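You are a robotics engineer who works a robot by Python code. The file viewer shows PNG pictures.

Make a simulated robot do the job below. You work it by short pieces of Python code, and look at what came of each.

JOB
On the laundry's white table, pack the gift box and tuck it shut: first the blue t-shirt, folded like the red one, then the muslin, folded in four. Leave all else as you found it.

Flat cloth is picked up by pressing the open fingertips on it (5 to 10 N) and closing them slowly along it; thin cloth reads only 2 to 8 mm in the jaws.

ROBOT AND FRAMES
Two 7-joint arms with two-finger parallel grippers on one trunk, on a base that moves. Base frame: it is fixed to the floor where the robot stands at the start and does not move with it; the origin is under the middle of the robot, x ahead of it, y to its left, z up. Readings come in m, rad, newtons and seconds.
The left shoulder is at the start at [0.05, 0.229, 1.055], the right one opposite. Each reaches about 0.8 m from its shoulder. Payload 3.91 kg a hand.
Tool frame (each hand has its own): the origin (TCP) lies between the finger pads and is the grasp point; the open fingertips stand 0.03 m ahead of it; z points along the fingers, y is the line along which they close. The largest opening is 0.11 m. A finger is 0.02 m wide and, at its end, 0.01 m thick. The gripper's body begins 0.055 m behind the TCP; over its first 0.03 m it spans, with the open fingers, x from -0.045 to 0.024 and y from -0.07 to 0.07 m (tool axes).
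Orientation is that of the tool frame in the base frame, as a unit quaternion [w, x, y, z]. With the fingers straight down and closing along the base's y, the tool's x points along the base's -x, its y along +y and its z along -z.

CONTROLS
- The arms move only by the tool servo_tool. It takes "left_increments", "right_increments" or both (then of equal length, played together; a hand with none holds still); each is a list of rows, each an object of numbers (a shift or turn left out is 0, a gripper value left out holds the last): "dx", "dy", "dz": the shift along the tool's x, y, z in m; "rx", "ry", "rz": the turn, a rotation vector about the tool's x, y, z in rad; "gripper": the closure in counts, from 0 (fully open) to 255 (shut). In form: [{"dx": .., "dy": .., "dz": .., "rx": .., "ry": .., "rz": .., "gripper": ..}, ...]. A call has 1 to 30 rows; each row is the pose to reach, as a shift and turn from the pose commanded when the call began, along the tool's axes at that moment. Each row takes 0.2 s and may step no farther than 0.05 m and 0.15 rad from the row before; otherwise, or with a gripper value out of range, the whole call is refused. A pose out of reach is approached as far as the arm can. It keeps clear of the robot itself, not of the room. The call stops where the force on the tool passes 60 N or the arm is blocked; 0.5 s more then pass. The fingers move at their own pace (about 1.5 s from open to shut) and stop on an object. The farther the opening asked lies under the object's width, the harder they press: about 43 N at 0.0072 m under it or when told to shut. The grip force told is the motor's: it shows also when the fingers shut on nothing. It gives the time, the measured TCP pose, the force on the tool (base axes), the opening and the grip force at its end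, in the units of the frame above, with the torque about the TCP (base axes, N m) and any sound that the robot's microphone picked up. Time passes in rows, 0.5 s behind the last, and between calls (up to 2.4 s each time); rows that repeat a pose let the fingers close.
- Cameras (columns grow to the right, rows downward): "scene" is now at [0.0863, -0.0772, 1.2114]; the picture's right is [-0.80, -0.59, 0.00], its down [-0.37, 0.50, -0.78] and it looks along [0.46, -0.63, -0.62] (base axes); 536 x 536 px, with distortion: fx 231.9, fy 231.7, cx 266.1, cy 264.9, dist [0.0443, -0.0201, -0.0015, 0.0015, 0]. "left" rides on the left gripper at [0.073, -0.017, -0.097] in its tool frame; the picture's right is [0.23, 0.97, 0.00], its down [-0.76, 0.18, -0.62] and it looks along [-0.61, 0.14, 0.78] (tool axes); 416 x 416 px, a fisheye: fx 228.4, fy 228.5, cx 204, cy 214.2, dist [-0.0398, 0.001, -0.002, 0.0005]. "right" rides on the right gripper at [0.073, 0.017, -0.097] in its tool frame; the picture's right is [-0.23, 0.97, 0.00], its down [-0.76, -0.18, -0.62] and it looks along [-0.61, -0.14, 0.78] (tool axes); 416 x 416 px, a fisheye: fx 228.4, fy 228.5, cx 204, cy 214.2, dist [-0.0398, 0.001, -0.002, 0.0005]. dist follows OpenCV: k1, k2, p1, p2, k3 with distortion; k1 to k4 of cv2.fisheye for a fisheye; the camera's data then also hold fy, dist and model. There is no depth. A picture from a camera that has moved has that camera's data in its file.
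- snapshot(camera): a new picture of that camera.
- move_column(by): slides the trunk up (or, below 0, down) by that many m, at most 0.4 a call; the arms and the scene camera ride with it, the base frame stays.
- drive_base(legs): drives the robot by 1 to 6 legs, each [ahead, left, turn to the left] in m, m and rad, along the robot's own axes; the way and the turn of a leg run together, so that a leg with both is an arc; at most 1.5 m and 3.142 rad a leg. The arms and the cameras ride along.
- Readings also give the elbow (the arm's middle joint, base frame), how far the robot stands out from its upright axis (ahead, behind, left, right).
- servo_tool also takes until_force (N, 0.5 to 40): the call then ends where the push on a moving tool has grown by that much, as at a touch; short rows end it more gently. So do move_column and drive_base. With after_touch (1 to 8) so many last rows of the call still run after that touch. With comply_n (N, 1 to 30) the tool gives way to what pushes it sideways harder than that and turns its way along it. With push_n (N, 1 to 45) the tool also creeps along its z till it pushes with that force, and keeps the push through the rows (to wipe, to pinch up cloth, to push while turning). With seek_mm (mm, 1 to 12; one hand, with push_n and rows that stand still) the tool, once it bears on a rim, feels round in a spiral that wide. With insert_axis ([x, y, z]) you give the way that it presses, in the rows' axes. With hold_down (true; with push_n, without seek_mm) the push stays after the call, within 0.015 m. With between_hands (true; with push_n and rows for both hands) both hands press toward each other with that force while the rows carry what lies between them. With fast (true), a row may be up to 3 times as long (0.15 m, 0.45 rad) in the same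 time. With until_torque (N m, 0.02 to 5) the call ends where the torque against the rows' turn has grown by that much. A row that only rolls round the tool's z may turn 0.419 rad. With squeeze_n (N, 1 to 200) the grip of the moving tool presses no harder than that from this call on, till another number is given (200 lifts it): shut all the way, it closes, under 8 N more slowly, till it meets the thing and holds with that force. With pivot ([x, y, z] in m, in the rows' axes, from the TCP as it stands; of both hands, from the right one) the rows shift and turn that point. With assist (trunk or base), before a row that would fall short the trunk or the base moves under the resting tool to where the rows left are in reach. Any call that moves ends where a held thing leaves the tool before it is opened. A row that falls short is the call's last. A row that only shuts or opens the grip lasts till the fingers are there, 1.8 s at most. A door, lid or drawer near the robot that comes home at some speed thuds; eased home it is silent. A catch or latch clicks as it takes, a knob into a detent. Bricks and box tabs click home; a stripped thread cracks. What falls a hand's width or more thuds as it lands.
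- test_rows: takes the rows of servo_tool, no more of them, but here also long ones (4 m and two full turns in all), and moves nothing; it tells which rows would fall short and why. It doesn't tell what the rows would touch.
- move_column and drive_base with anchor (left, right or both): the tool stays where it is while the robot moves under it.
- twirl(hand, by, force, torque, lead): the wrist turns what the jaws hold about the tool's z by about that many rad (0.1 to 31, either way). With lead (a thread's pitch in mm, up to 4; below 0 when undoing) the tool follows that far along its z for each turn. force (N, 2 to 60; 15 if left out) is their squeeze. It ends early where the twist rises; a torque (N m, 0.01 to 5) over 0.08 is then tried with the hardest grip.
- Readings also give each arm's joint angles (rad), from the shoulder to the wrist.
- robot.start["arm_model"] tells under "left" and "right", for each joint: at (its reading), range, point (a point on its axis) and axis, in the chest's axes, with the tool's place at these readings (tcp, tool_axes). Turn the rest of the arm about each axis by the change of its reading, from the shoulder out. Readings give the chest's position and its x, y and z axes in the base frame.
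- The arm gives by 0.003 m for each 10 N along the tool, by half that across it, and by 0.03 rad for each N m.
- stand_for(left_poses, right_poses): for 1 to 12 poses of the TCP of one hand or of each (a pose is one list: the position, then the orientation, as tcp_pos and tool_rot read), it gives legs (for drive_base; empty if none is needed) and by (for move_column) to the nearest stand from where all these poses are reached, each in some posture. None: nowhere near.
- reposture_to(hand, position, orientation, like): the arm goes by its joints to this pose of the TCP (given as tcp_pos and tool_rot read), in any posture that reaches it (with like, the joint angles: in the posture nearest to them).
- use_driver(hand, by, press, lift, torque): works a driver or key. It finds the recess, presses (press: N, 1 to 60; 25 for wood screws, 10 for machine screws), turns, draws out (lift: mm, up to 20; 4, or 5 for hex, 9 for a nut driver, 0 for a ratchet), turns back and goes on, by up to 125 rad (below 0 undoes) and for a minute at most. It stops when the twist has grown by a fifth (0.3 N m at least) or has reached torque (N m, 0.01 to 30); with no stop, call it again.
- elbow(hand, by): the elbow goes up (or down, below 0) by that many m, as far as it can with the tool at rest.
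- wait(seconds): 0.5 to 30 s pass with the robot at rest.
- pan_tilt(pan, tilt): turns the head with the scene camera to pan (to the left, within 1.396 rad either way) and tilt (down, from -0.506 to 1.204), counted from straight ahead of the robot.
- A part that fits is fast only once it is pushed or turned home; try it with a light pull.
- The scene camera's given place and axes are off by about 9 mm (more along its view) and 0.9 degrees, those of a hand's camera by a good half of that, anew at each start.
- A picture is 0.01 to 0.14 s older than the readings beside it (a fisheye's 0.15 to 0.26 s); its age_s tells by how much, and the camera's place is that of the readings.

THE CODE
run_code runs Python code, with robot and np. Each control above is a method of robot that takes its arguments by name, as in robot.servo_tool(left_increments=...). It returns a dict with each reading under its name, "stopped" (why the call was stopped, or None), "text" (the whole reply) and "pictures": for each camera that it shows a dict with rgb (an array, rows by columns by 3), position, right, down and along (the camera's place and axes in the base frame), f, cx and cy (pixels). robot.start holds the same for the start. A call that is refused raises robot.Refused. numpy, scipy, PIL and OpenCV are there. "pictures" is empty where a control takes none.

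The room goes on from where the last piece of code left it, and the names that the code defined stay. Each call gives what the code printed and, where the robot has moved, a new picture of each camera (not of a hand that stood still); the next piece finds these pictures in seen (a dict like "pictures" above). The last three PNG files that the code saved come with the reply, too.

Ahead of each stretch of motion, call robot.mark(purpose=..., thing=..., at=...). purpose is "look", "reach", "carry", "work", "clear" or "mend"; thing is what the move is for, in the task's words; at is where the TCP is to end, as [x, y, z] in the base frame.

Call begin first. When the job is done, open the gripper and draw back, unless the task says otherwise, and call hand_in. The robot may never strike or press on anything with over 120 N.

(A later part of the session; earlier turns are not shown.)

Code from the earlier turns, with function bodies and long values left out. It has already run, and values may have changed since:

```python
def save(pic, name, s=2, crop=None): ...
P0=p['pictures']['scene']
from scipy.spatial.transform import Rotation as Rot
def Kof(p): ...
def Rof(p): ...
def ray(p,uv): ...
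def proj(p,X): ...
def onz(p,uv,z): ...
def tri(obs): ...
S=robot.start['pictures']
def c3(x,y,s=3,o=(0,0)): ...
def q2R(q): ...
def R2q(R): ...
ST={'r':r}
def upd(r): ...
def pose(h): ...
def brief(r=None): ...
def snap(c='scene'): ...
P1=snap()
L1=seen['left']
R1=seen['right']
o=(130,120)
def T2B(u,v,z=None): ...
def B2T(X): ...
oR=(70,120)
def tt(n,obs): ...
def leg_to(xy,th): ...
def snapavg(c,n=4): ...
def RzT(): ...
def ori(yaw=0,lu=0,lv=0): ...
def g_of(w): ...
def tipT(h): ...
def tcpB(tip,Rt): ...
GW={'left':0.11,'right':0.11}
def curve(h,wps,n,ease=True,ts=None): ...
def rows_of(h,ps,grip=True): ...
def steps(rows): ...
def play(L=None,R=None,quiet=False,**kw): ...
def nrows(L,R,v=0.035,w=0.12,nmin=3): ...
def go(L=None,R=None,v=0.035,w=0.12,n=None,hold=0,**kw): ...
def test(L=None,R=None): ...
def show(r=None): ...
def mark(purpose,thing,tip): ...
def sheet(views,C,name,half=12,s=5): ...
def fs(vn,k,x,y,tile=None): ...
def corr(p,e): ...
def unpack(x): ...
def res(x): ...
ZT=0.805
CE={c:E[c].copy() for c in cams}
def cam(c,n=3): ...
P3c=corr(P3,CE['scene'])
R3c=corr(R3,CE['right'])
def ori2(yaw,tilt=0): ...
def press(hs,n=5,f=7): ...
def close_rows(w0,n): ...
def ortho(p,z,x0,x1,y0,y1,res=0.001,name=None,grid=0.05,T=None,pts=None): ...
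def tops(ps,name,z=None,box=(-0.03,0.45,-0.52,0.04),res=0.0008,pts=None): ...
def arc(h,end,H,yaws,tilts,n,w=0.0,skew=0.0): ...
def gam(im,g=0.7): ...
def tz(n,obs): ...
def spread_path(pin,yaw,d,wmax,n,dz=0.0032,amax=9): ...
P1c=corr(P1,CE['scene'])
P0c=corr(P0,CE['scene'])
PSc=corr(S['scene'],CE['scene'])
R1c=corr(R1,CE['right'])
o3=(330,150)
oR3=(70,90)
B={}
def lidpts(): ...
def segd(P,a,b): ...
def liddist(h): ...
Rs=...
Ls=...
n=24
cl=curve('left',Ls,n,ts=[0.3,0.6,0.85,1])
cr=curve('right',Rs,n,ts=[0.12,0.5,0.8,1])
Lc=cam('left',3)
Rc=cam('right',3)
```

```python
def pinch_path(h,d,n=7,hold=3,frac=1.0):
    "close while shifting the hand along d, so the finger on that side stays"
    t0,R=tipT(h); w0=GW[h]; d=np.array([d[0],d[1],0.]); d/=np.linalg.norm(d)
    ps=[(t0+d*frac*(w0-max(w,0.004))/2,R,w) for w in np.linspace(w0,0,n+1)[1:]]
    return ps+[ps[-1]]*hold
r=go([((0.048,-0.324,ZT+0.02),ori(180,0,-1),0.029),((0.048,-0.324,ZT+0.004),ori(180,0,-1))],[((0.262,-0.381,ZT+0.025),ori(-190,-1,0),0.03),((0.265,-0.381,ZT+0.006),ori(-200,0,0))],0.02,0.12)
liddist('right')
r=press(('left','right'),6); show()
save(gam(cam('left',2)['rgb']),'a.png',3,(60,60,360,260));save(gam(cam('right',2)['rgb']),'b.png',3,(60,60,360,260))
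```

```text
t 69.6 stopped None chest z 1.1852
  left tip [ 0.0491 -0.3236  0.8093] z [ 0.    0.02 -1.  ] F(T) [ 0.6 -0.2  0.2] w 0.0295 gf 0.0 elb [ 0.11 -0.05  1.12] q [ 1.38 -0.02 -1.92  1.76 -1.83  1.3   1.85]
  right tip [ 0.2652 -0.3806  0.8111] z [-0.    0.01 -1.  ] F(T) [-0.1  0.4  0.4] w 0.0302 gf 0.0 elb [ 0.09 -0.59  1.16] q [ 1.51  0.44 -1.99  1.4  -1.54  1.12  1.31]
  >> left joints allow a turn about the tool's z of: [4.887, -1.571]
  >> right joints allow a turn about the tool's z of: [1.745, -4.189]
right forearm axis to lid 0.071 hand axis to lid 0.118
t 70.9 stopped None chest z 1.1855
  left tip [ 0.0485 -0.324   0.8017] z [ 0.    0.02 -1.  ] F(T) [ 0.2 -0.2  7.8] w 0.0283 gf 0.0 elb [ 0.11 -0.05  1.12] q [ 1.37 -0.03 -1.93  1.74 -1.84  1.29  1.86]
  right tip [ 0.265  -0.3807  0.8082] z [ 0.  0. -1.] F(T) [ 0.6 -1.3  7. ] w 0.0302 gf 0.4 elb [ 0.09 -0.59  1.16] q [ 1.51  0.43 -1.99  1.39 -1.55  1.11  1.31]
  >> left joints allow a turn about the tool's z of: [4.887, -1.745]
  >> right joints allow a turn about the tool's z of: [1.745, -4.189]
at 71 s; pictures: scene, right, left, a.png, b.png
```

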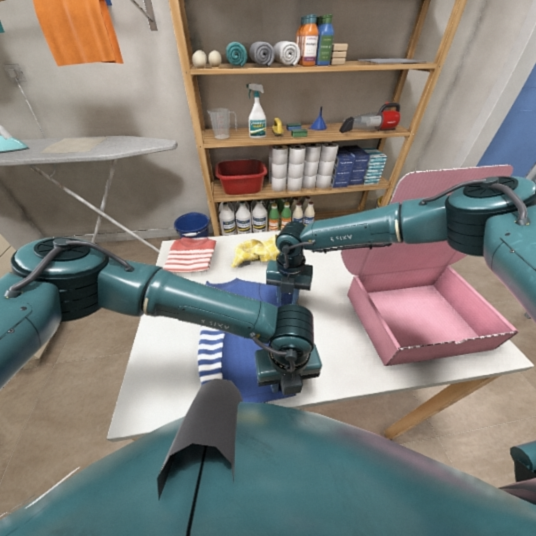

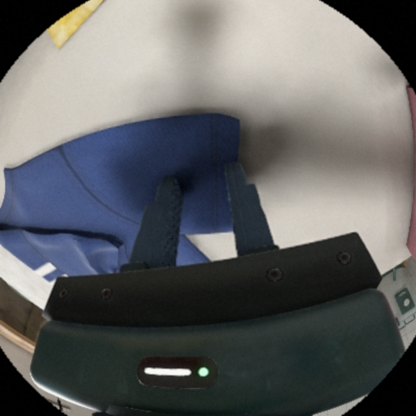

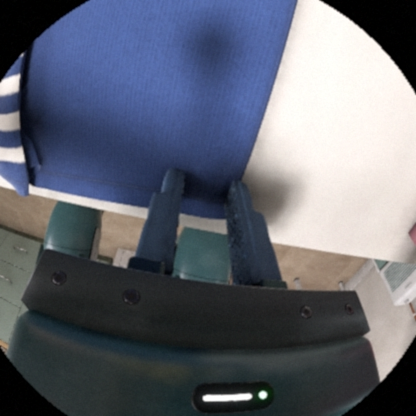

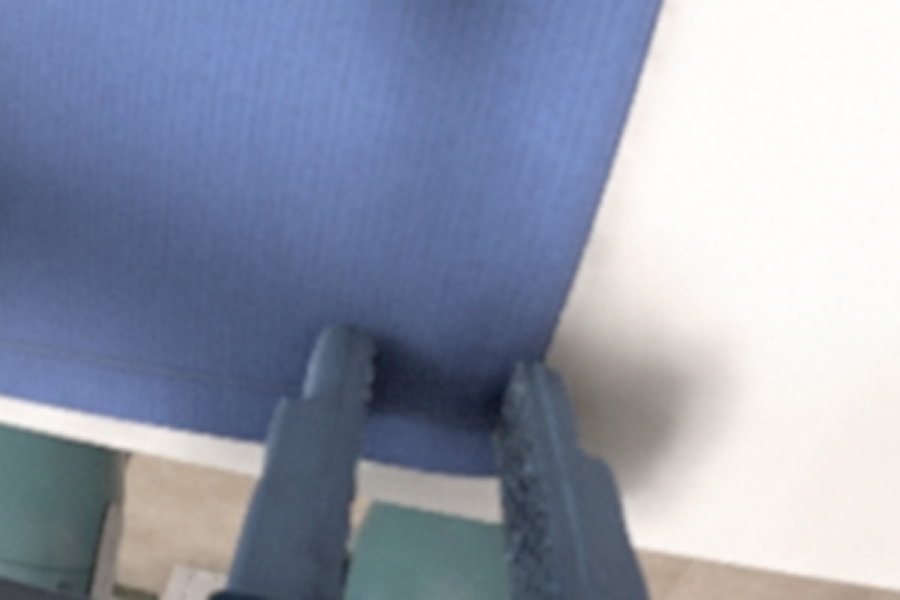

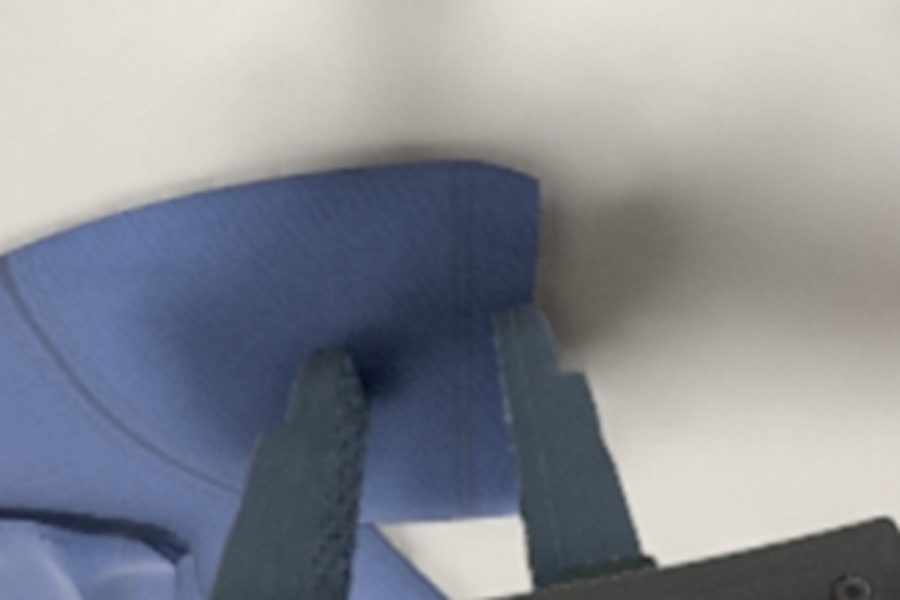

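```python
mark("work","fold the blue t-shirt's right side in",(0.27,-0.37,ZT))
play(pinch_path('left',(0,1),7,1),pinch_path('right',(0.342,0.94),7,1),push_n=7)
save(gam(cam('left',2)['rgb']),'a.png',3,(60,60,360,260));save(gam(cam('right',2)['rgb']),'b.png',3,(60,60,360,260))
```

```text
t 73.2 stopped None chest z 1.1854
  left tip [ 0.049  -0.312   0.8018] z [ 0.    0.01 -1.  ] F(T) [ 0.6 -1.   7.2] w 0.0032 gf 42.9 elb [ 0.11 -0.04  1.12] q [ 1.37  0.01 -1.93  1.78 -1.85  1.28  1.86]
  right tip [ 0.2695 -0.3684  0.8082] z [ 0.  0. -1.] F(T) [-1.2 -1.3  6.2] w 0.0032 gf 43.1 elb [ 0.1  -0.58  1.16] q [ 1.5   0.39 -1.98  1.35 -1.54  1.12  1.32]
  >> left joints allow a turn about the tool's z of: [4.887, -1.745]
  >> right joints allow a turn about the tool's z of: [1.745, -4.189]
at 73 s; pictures: scene, right, left, a.png, b.png
```

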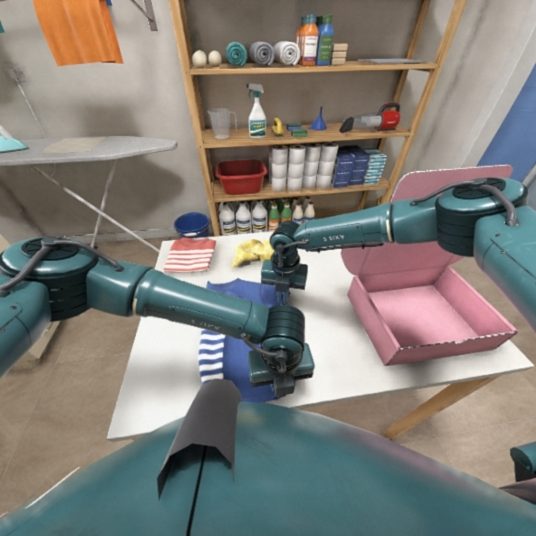

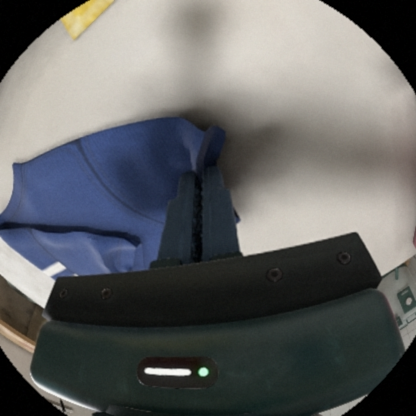

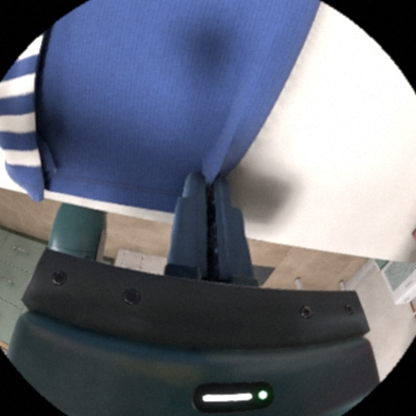

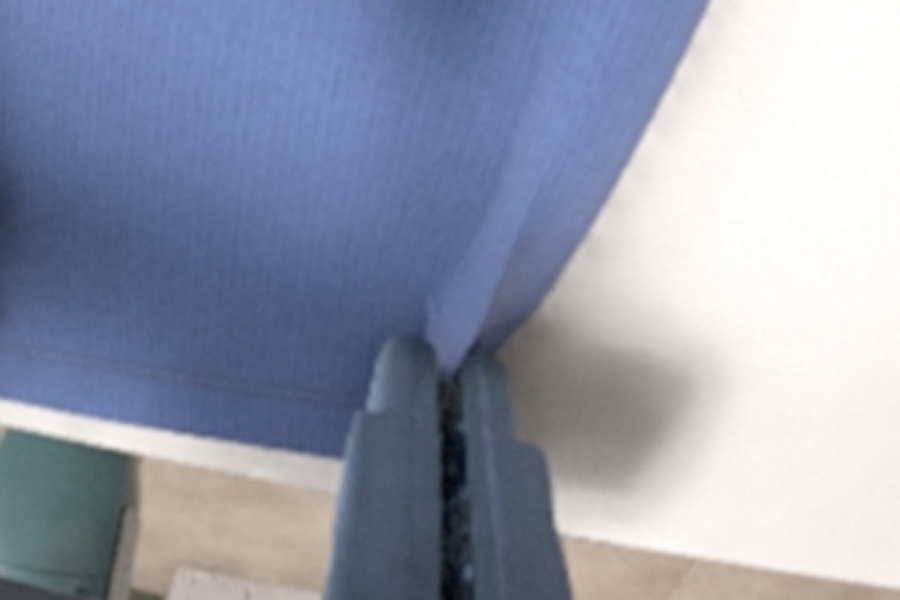

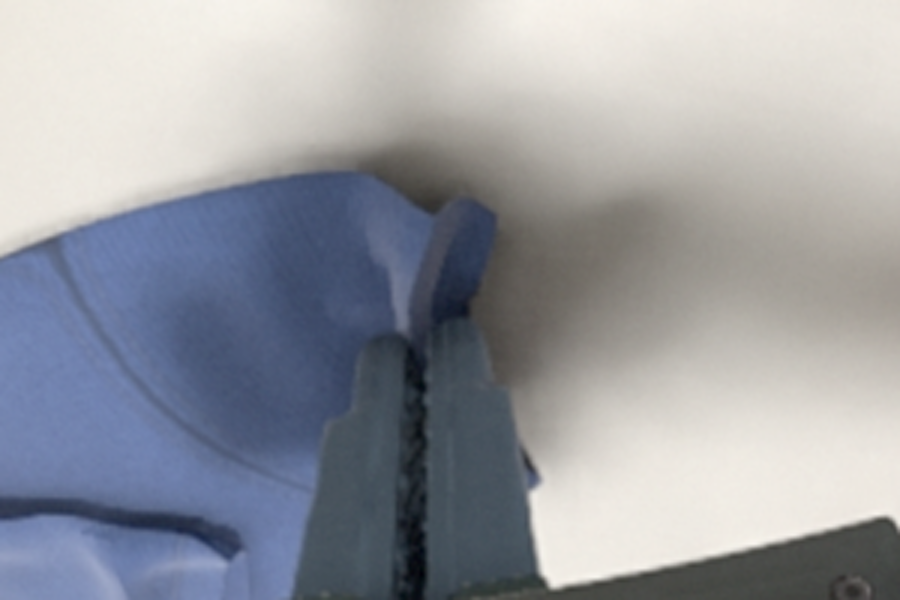

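```python
Ls=[((0.049,-0.308,ZT+0.014),ori(180,0,20)),((0.049,-0.290,ZT+0.020),ori(180,0,40)),((0.049,-0.270,ZT+0.017),ori(180,0,46))]
Rs=[((0.270,-0.355,ZT+0.028),ori(-195,0,16)),((0.270,-0.305,ZT+0.042),ori(-180,-3,32)),((0.269,-0.258,ZT+0.036),ori(-168,-5,36))]
n=14
cl=curve('left',Ls,n,ts=[0.3,0.65,1]);cr=curve('right',Rs,n,ts=[0.3,0.65,1])
t=test(cl,cr)
if 'every row' in t['text']:
    play(cl,cr)
Pc=cam('scene');Lc=cam('left',2);Rc=cam('right',2)
tops([Lc,Rc],'a.png',z=ZT+0.006,res=0.0006,box=(-0.02,0.42,-0.48,-0.08),pts=[tipT('left')[0],tipT('right')[0]])
save(gam(Lc['rgb']),'b.png',3,(0,0,416,280));save(gam(Rc['rgb']),'c.png',3,(0,0,416,280))
```

```text
every row is in reach
t 76.5 stopped None chest z 1.1846
  left tip [ 0.0499 -0.2688  0.8191] z [-0.01 -0.72 -0.7 ] F(T) [ 0.4  0.5 -0.1] w 0.003 gf 43.3 elb [0.04 0.17 1.09] q [ 1.21  0.71 -1.97  2.11 -2.17  0.41  1.57]
  right tip [ 0.268  -0.2581  0.8383] z [ 0.08 -0.58 -0.81] F(T) [-0.   0.3  0.2] w 0.0032 gf 43.3 elb [ 0.09 -0.35  1.13] q [ 1.41 -0.36 -2.11  0.66 -1.67  1.66  0.86]
  >> left joints allow a turn about the tool's z of: [5.411, -2.443]
  >> right joints allow a turn about the tool's z of: [2.094, -3.84]
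at 77 s; pictures: scene, right, left, a.png, b.png, c.png
```

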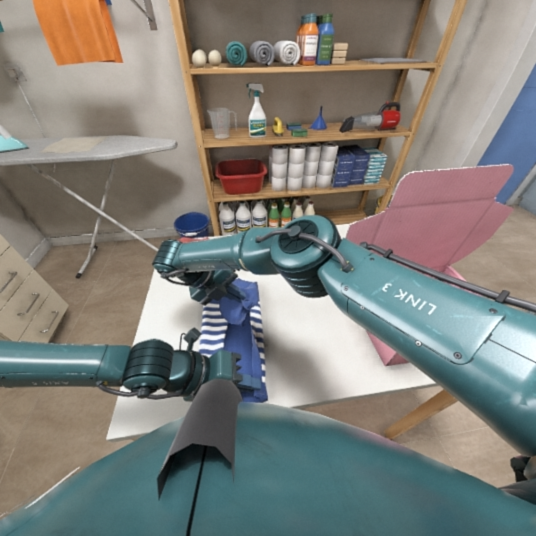

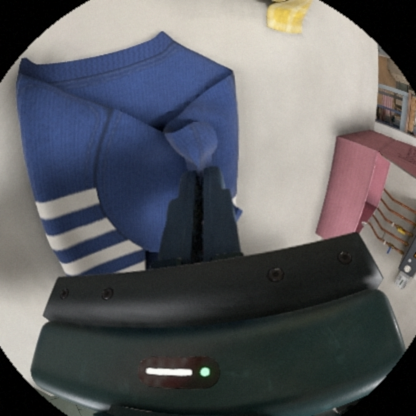

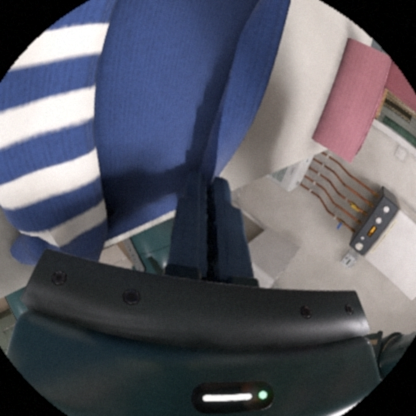

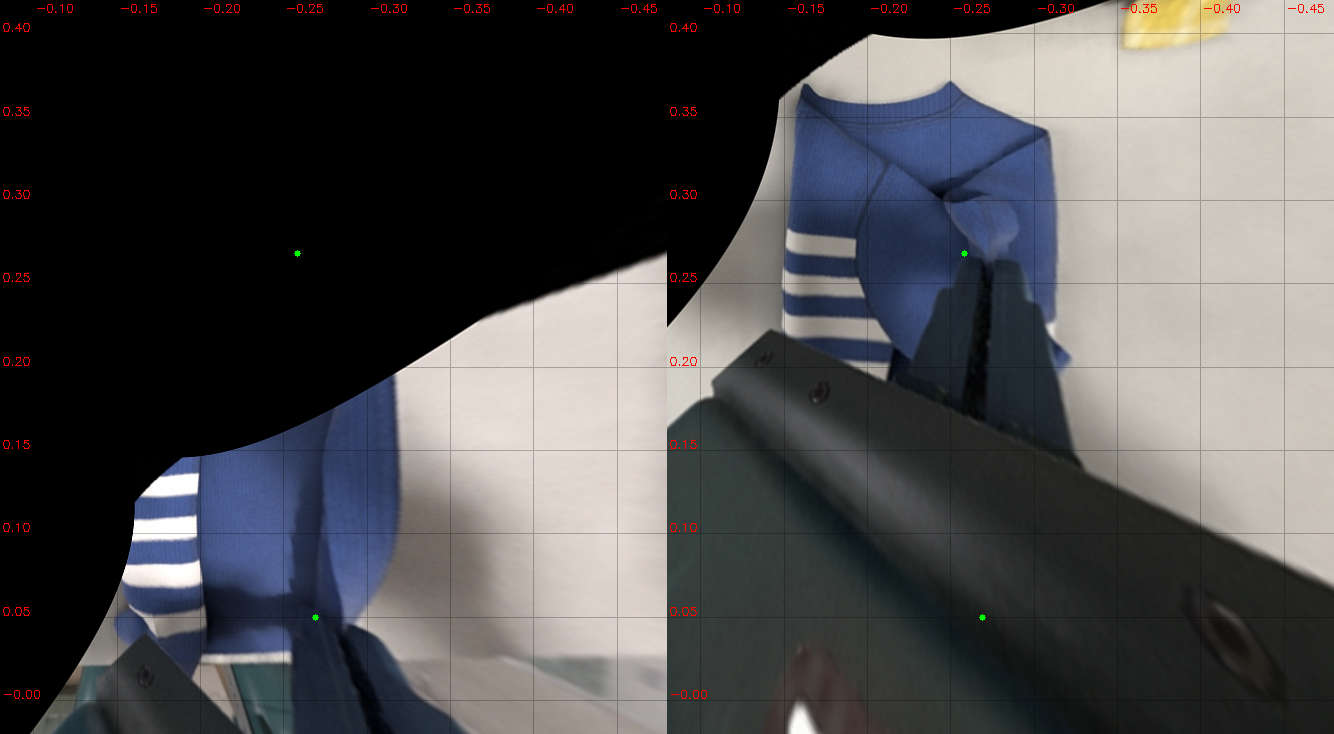

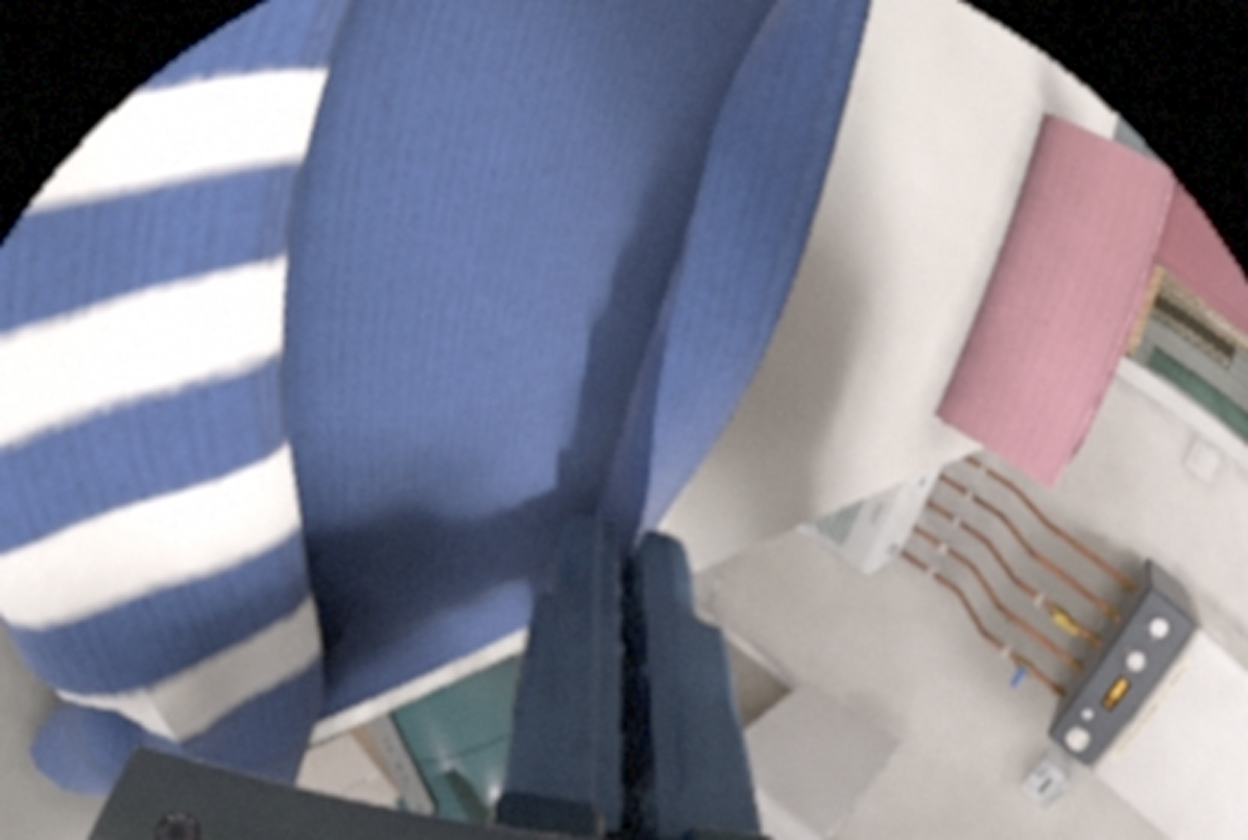

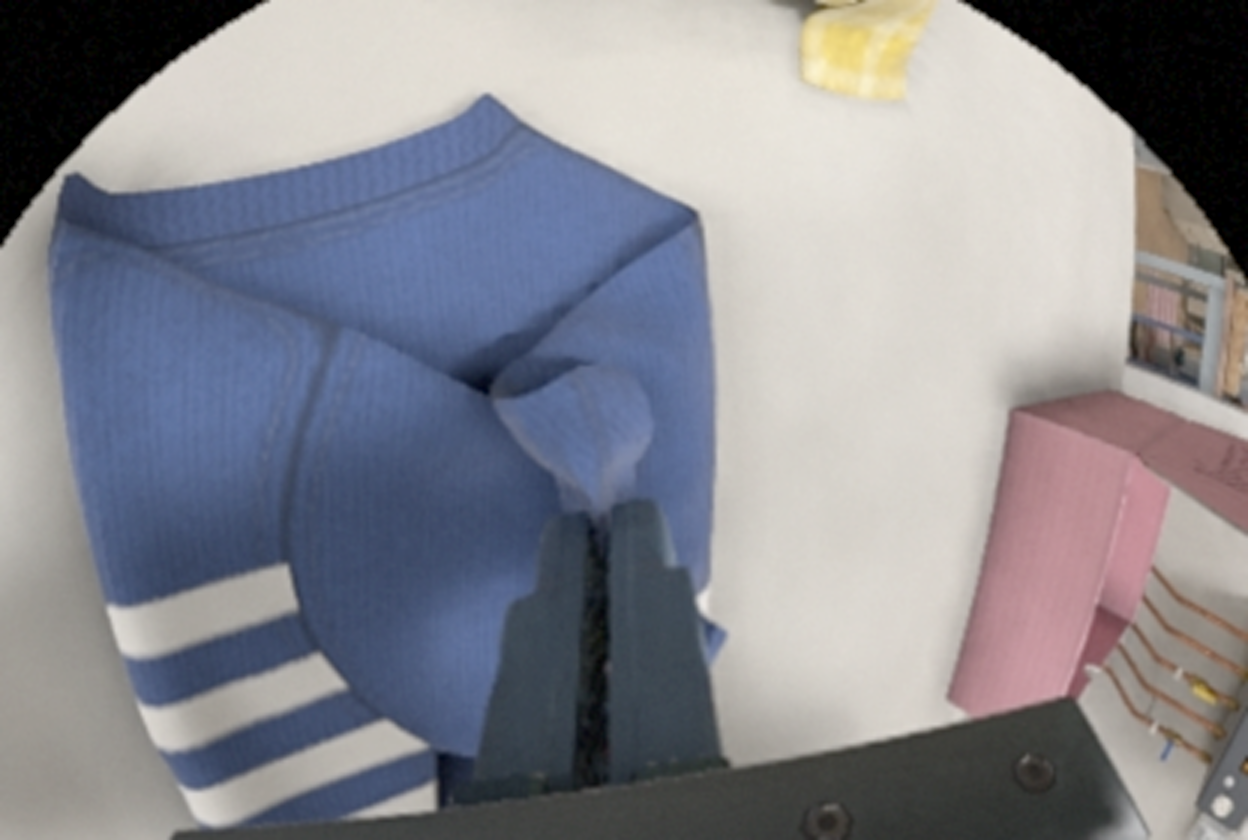

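```python
tops([Pc],'a.png',z=ZT+0.008,res=0.0005,box=(-0.02,0.42,-0.42,-0.08),pts=[tipT('left')[0],tipT('right')[0]])
```

```text
at 77 s; pictures: a.png
```

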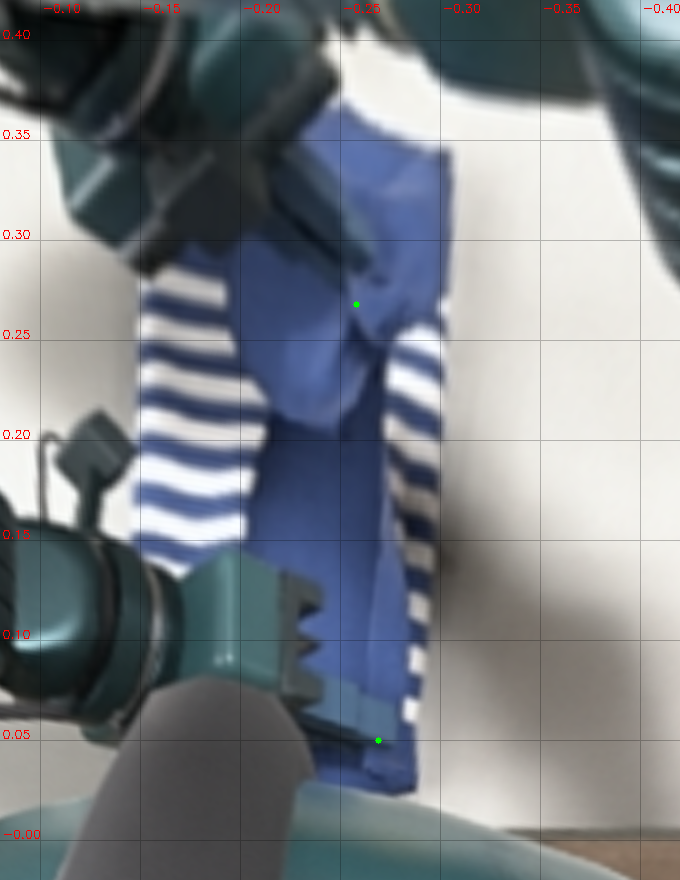

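```python
Ls=[((0.049,-0.260,ZT+0.017),ori(180,0,48))]
Rs=[((0.266,-0.220,ZT+0.030),ori(-162,-7,35))]
t=test(Ls+[((0.049,-0.225,ZT+0.05),ori(180,0,45))],Rs+[((0.25,-0.20,ZT+0.07),ori(-162,-7,25))])
if 'every row' in t['text']:
    r=go(Ls,Rs,0.012,0.06)
    mark("clear","the blue t-shirt's right side",(0.24,-0.22,ZT+0.11))
    r=upd(robot.servo_tool(left_increments=[{'gripper':g_of(0.014)}],right_increments=[{'gripper':g_of(0.014)}])); GW['left']=GW['right']=0.014
    r=go([((0.049,-0.23,ZT+0.045),ori(180,0,45),0.014),((0.05,-0.21,ZT+0.10),ori(180,0,15),0.014)],[((0.255,-0.203,ZT+0.06),ori(-165,-7,27),0.014),((0.24,-0.24,ZT+0.11),ori(-175,-5,5),0.014)],0.025,0.12)
Pc=cam('scene');Lc=cam('left',2);Rc=cam('right',2)
tops([Lc,Rc],'a.png',z=ZT+0.008,res=0.0006,box=(-0.02,0.42,-0.42,-0.08),pts=[tipT('left')[0],tipT('right')[0]])
save(gam(Lc['rgb']),'b.png',3,(0,0,416,280));save(gam(Rc['rgb']),'c.png',3,(0,0,416,280))
```

```text
right hand would fall short: row 1 (row 1: joint 2 at its end (1 is at the shoulder); short by 0.017 m and 0.035 rad; another posture of the arm reaches the last pose; with assist the robot looks for a place from which the rows are in reach)
at 78 s; pictures: scene, a.png, b.png, c.png
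```

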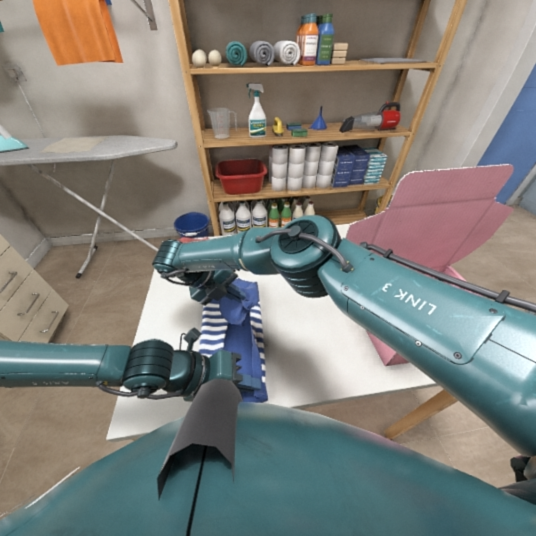

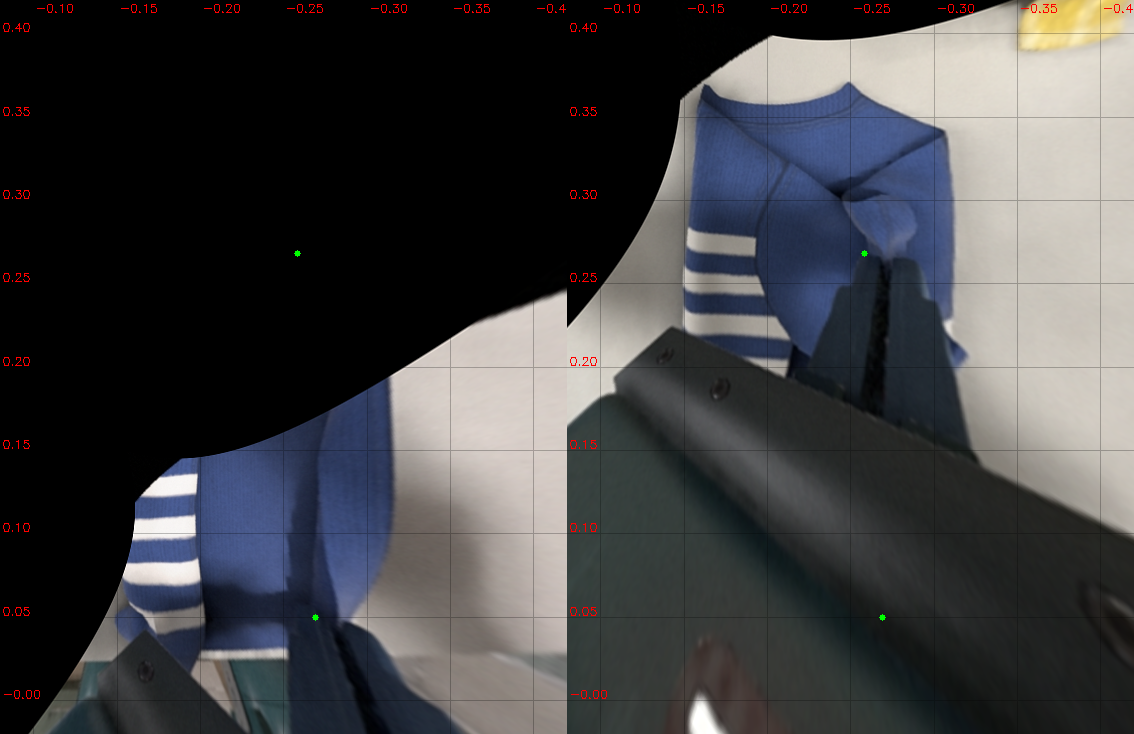

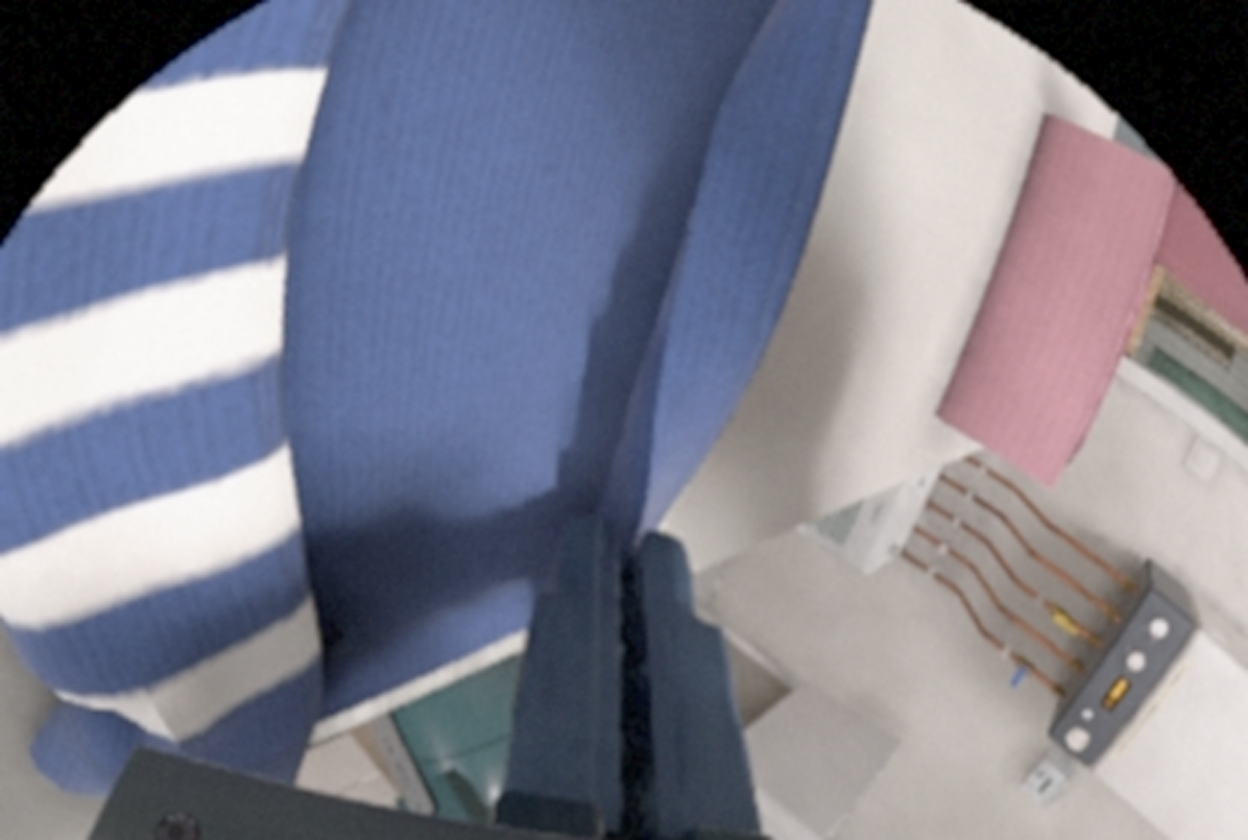

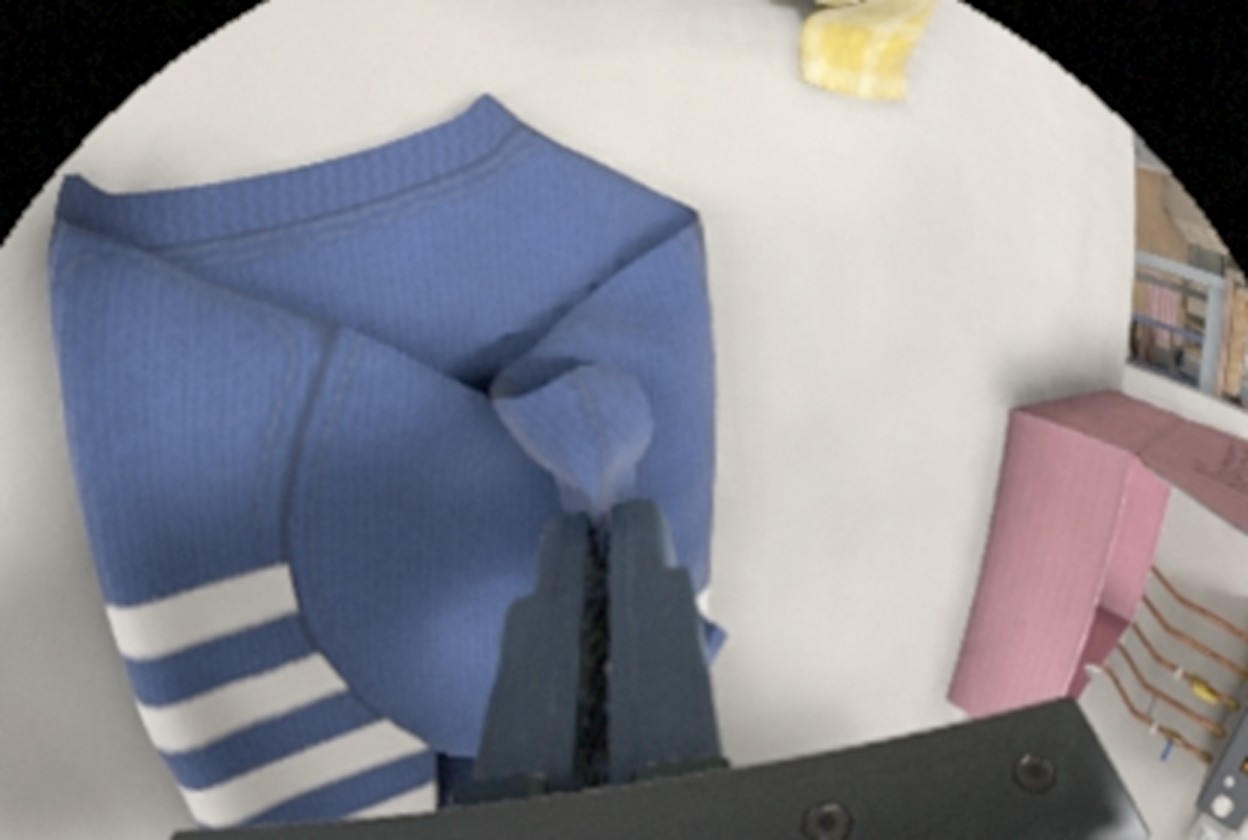

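```python
for lv,lu in ((30,-10),(27,-10),(24,-10),(20,-10)):
    Rs=[((0.266,-0.220,ZT+0.030),ori(-162,lu,lv))]
    t=test(None,Rs+[((0.255,-0.207,ZT+0.06),ori(-165,lu,lv-7))])
    if 'every row' in t['text']: break
print(lv)
if 'every row' in t['text']:
    r=go(Ls,Rs,0.012,0.06)
    mark("clear","the blue t-shirt's right side",(0.24,-0.24,ZT+0.11))
    r=upd(robot.servo_tool(left_increments=[{'gripper':g_of(0.014)}],right_increments=[{'gripper':g_of(0.014)}])); GW['left']=GW['right']=0.014
    r=go([((0.049,-0.23,ZT+0.045),ori(180,0,45),0.014),((0.05,-0.21,ZT+0.10),ori(180,0,15),0.014)],[((0.255,-0.207,ZT+0.06),ori(-165,lu,lv-7),0.014),((0.24,-0.24,ZT+0.11),ori(-175,-5,5),0.014)],0.025,0.12)
Pc=cam('scene');Lc=cam('left',2);Rc=cam('right',2)
tops([Lc,Rc],'a.png',z=ZT+0.008,res=0.0006,box=(-0.02,0.42,-0.42,-0.08),pts=[tipT('left')[0],tipT('right')[0]])
save(gam(Lc['rgb']),'b.png',3,(0,0,416,280));save(gam(Rc['rgb']),'c.png',3,(0,0,416,280))
```

```text
every row is in reach
30
t 79.5 stopped None chest z 1.1859
  left tip [ 0.0483 -0.2599  0.8215] z [-0.   -0.74 -0.67] F(T) [0.1 0.6 0. ] w 0.003 gf 42.7 elb [0.03 0.18 1.09] q [ 1.21  0.75 -1.99  2.12 -2.16  0.35  1.53]
  right tip [ 0.2665 -0.2201  0.8344] z [ 0.16 -0.51 -0.85] F(T) [-0.2 -0.2  0.2] w 0.0032 gf 42.8 elb [ 0.08 -0.35  1.13] q [ 1.4  -0.39 -2.04  0.7  -1.75  1.6   0.83]
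  >> left joints allow a turn about the tool's z of: [5.411, -2.443]
  >> right joints allow a turn about the tool's z of: [2.094, -3.84]
t 82.0 stopped None chest z 1.1854
  left tip [ 0.0498 -0.21    0.906 ] z [ 0.01 -0.25 -0.97] F(T) [ 0.2  0.3 -0.1] w 0.0141 gf 0.0 elb [0.08 0.13 1.21] q [ 1.69  0.57 -1.95  2.31 -1.77  1.02  1.77]
  right tip [ 0.24   -0.241   0.9154] z [ 0.09 -0.09 -0.99] F(T) [ 0.2 -0.2  0. ] w 0.0143 gf 0.1 elb [ 0.12 -0.5   1.19] q [ 1.59  0.13 -1.76  1.42 -1.64  1.44  1.21]
  >> left joints allow a turn about the tool's z of: [4.712, -1.222]
  >> right joints allow a turn about the tool's z of: [1.745, -4.189]
at 82 s; pictures: scene, right, left, a.png, b.png, c.png
```

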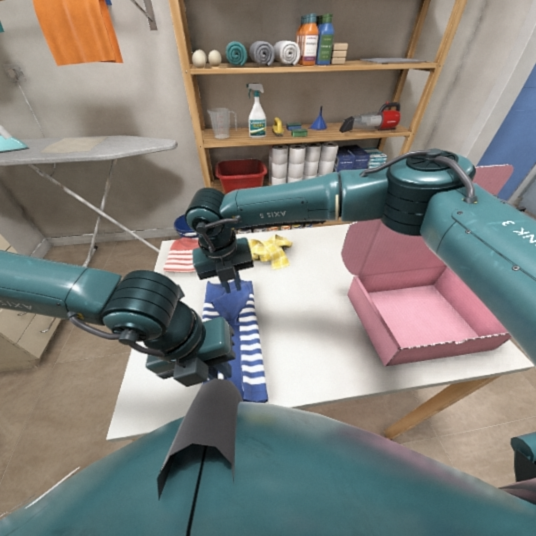

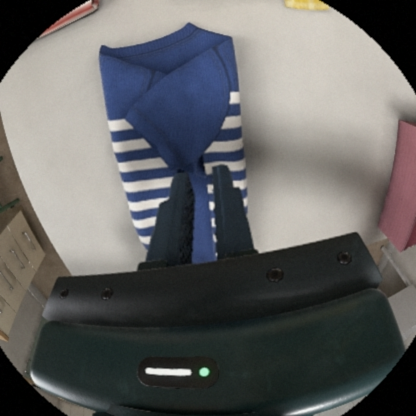

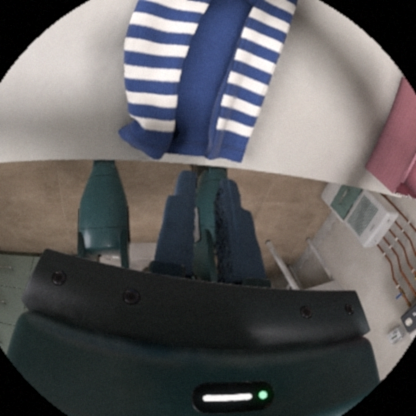

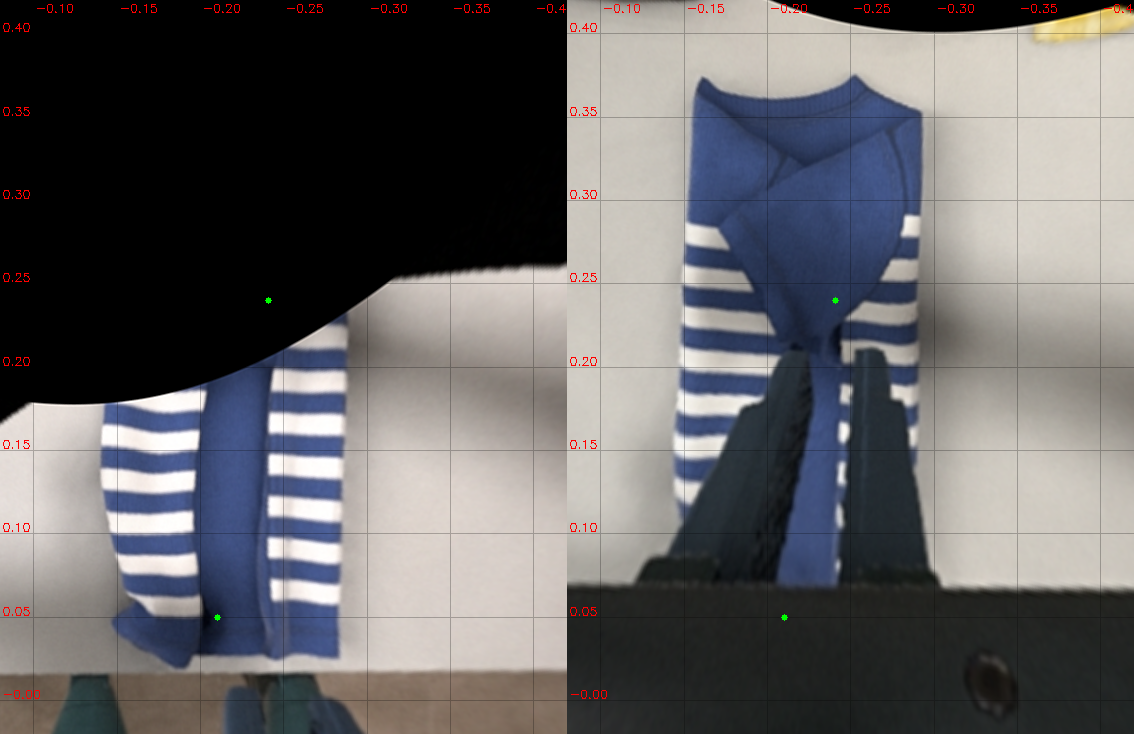

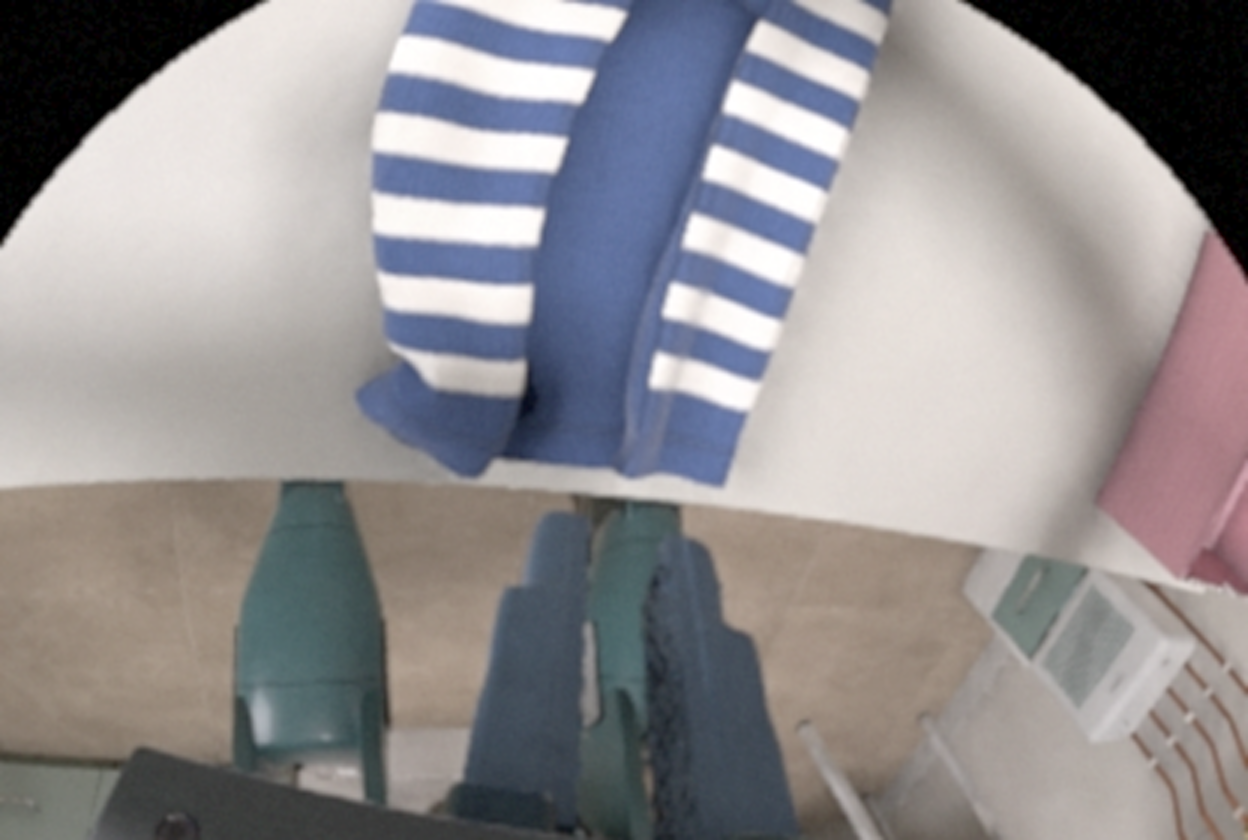

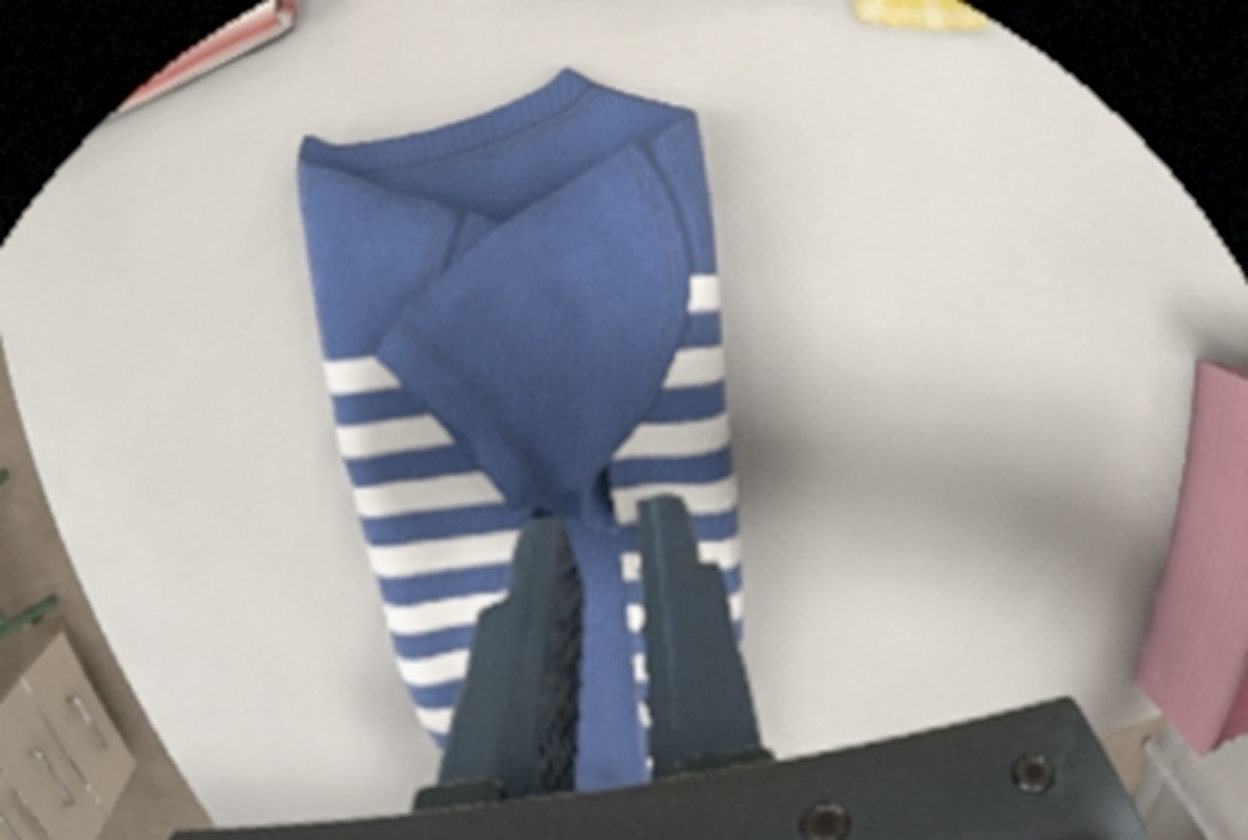

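```python
def oh(yaw,tilt,lu=0,lv=0): return Rot.from_rotvec(np.radians([-lv,lu,0])).as_matrix()@ori2(yaw,tilt)
def half(v,yaw,lus,T=-32):
    return [((0.05,v,ZT+0.05),oh(yaw,T),0.032),((0.05,v,ZT+0.008),oh(yaw,T),0.032),((0.075,v,ZT+0.035),oh(yaw,T,lus[0]),0),((0.15,v,ZT+0.06),oh(yaw,T,lus[1]),0),((0.25,v,ZT+0.06),oh(yaw,T,lus[2]),0),((0.305,v,ZT+0.04),oh(yaw,T,lus[3]),0),((0.325,v,ZT+0.07),oh(yaw,T,lus[3]-8),0)]
for lus in ((20,35,30,25),(20,35,28,20),(20,35,25,15)):
    t=test(half(-0.177,90,lus),half(-0.262,-90,lus))
```

```text
every row is in reach
every row is in reach
every row is in reach
at 82 s; pictures: scene
```

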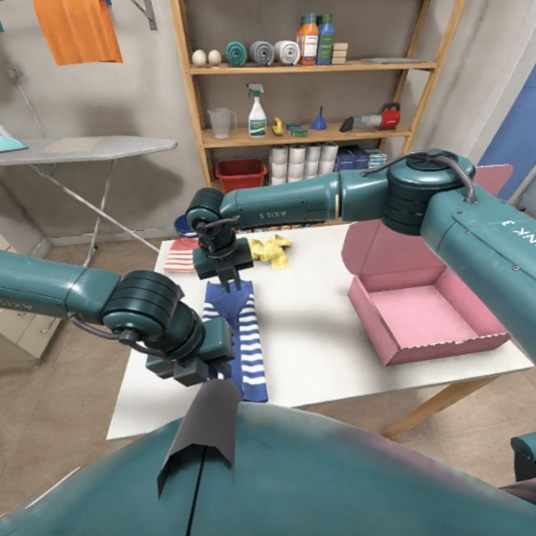

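```python
mark("reach","the blue t-shirt's hem",(0.05,-0.22,ZT+0.04))
Ls=[((0.05,-0.15,ZT+0.09),ori(130,0,25),0.025),((0.05,-0.16,ZT+0.06),oh(90,-32),0.032),((0.05,-0.177,ZT+0.035),oh(90,-32),0.032)]
Rs=[((0.18,-0.30,ZT+0.10),ori(-130,0,-15),0.025),((0.07,-0.285,ZT+0.06),oh(-90,-32),0.032),((0.05,-0.262,ZT+0.035),oh(-90,-32),0.032)]
n=18
cl=curve('left',Ls,n,ts=[0.42,0.8,1]);cr=curve('right',Rs,n,ts=[0.42,0.8,1])
def camgap(a,b):
    ca=a[0]+a[1]@np.array([0.085,-0.02,-0.143]); cb=b[0]+b[1]@np.array([0.085,0.02,-0.143]); return np.linalg.norm(ca-cb)
print(steps(rows_of('left',cl)),steps(rows_of('right',cr)),np.round([camgap(a,b) for a,b in zip(cl,cr)],3))
t=test(cl,cr)
if 'every row' in t['text']: play(cl,cr)
Pc=cam('scene');Lc=cam('left',3);Rc=cam('right',3)
tops([Lc,Rc],'a.png',z=ZT+0.008,res=0.0003,box=(-0.01,0.16,-0.32,-0.12),pts=[tipT('left')[0],tipT('right')[0]])
```

```text
(np.float64(0.010726639734791134), np.float64(0.14647422389067746)) (np.float64(0.02602107030850191), np.float64(0.1416701281107921)) [0.203 0.205 0.208 0.211 0.212 0.211 0.207 0.197 0.18  0.163 0.148 0.139
 0.135 0.13  0.12  0.11  0.1   0.092]
every row is in reach
t 86.0 stopped None chest z 1.1864
  left tip [ 0.0497 -0.1778  0.839 ] z [-0.   -0.53 -0.85] F(T) [ 0.2  0.5 -0.2] w 0.0319 gf 0.1 elb [0.02 0.21 1.16] q [ 1.51  0.87 -2.15  2.27 -1.98  0.57 -0.1 ]
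  right tip [ 0.0497 -0.2618  0.84  ] z [-0.    0.53 -0.85] F(T) [-0.1  0.1  0.2] w 0.0321 gf 0.1 elb [ 0.04 -0.67  1.1 ] q [ 1.23  0.72 -1.83  2.21 -2.08  0.8   0.01]
  >> left joints allow a turn about the tool's z of: [3.316, -3.316]
  >> right joints allow a turn about the tool's z of: [3.84, -4.189]
at 86 s; pictures: scene, right, left, a.png
```

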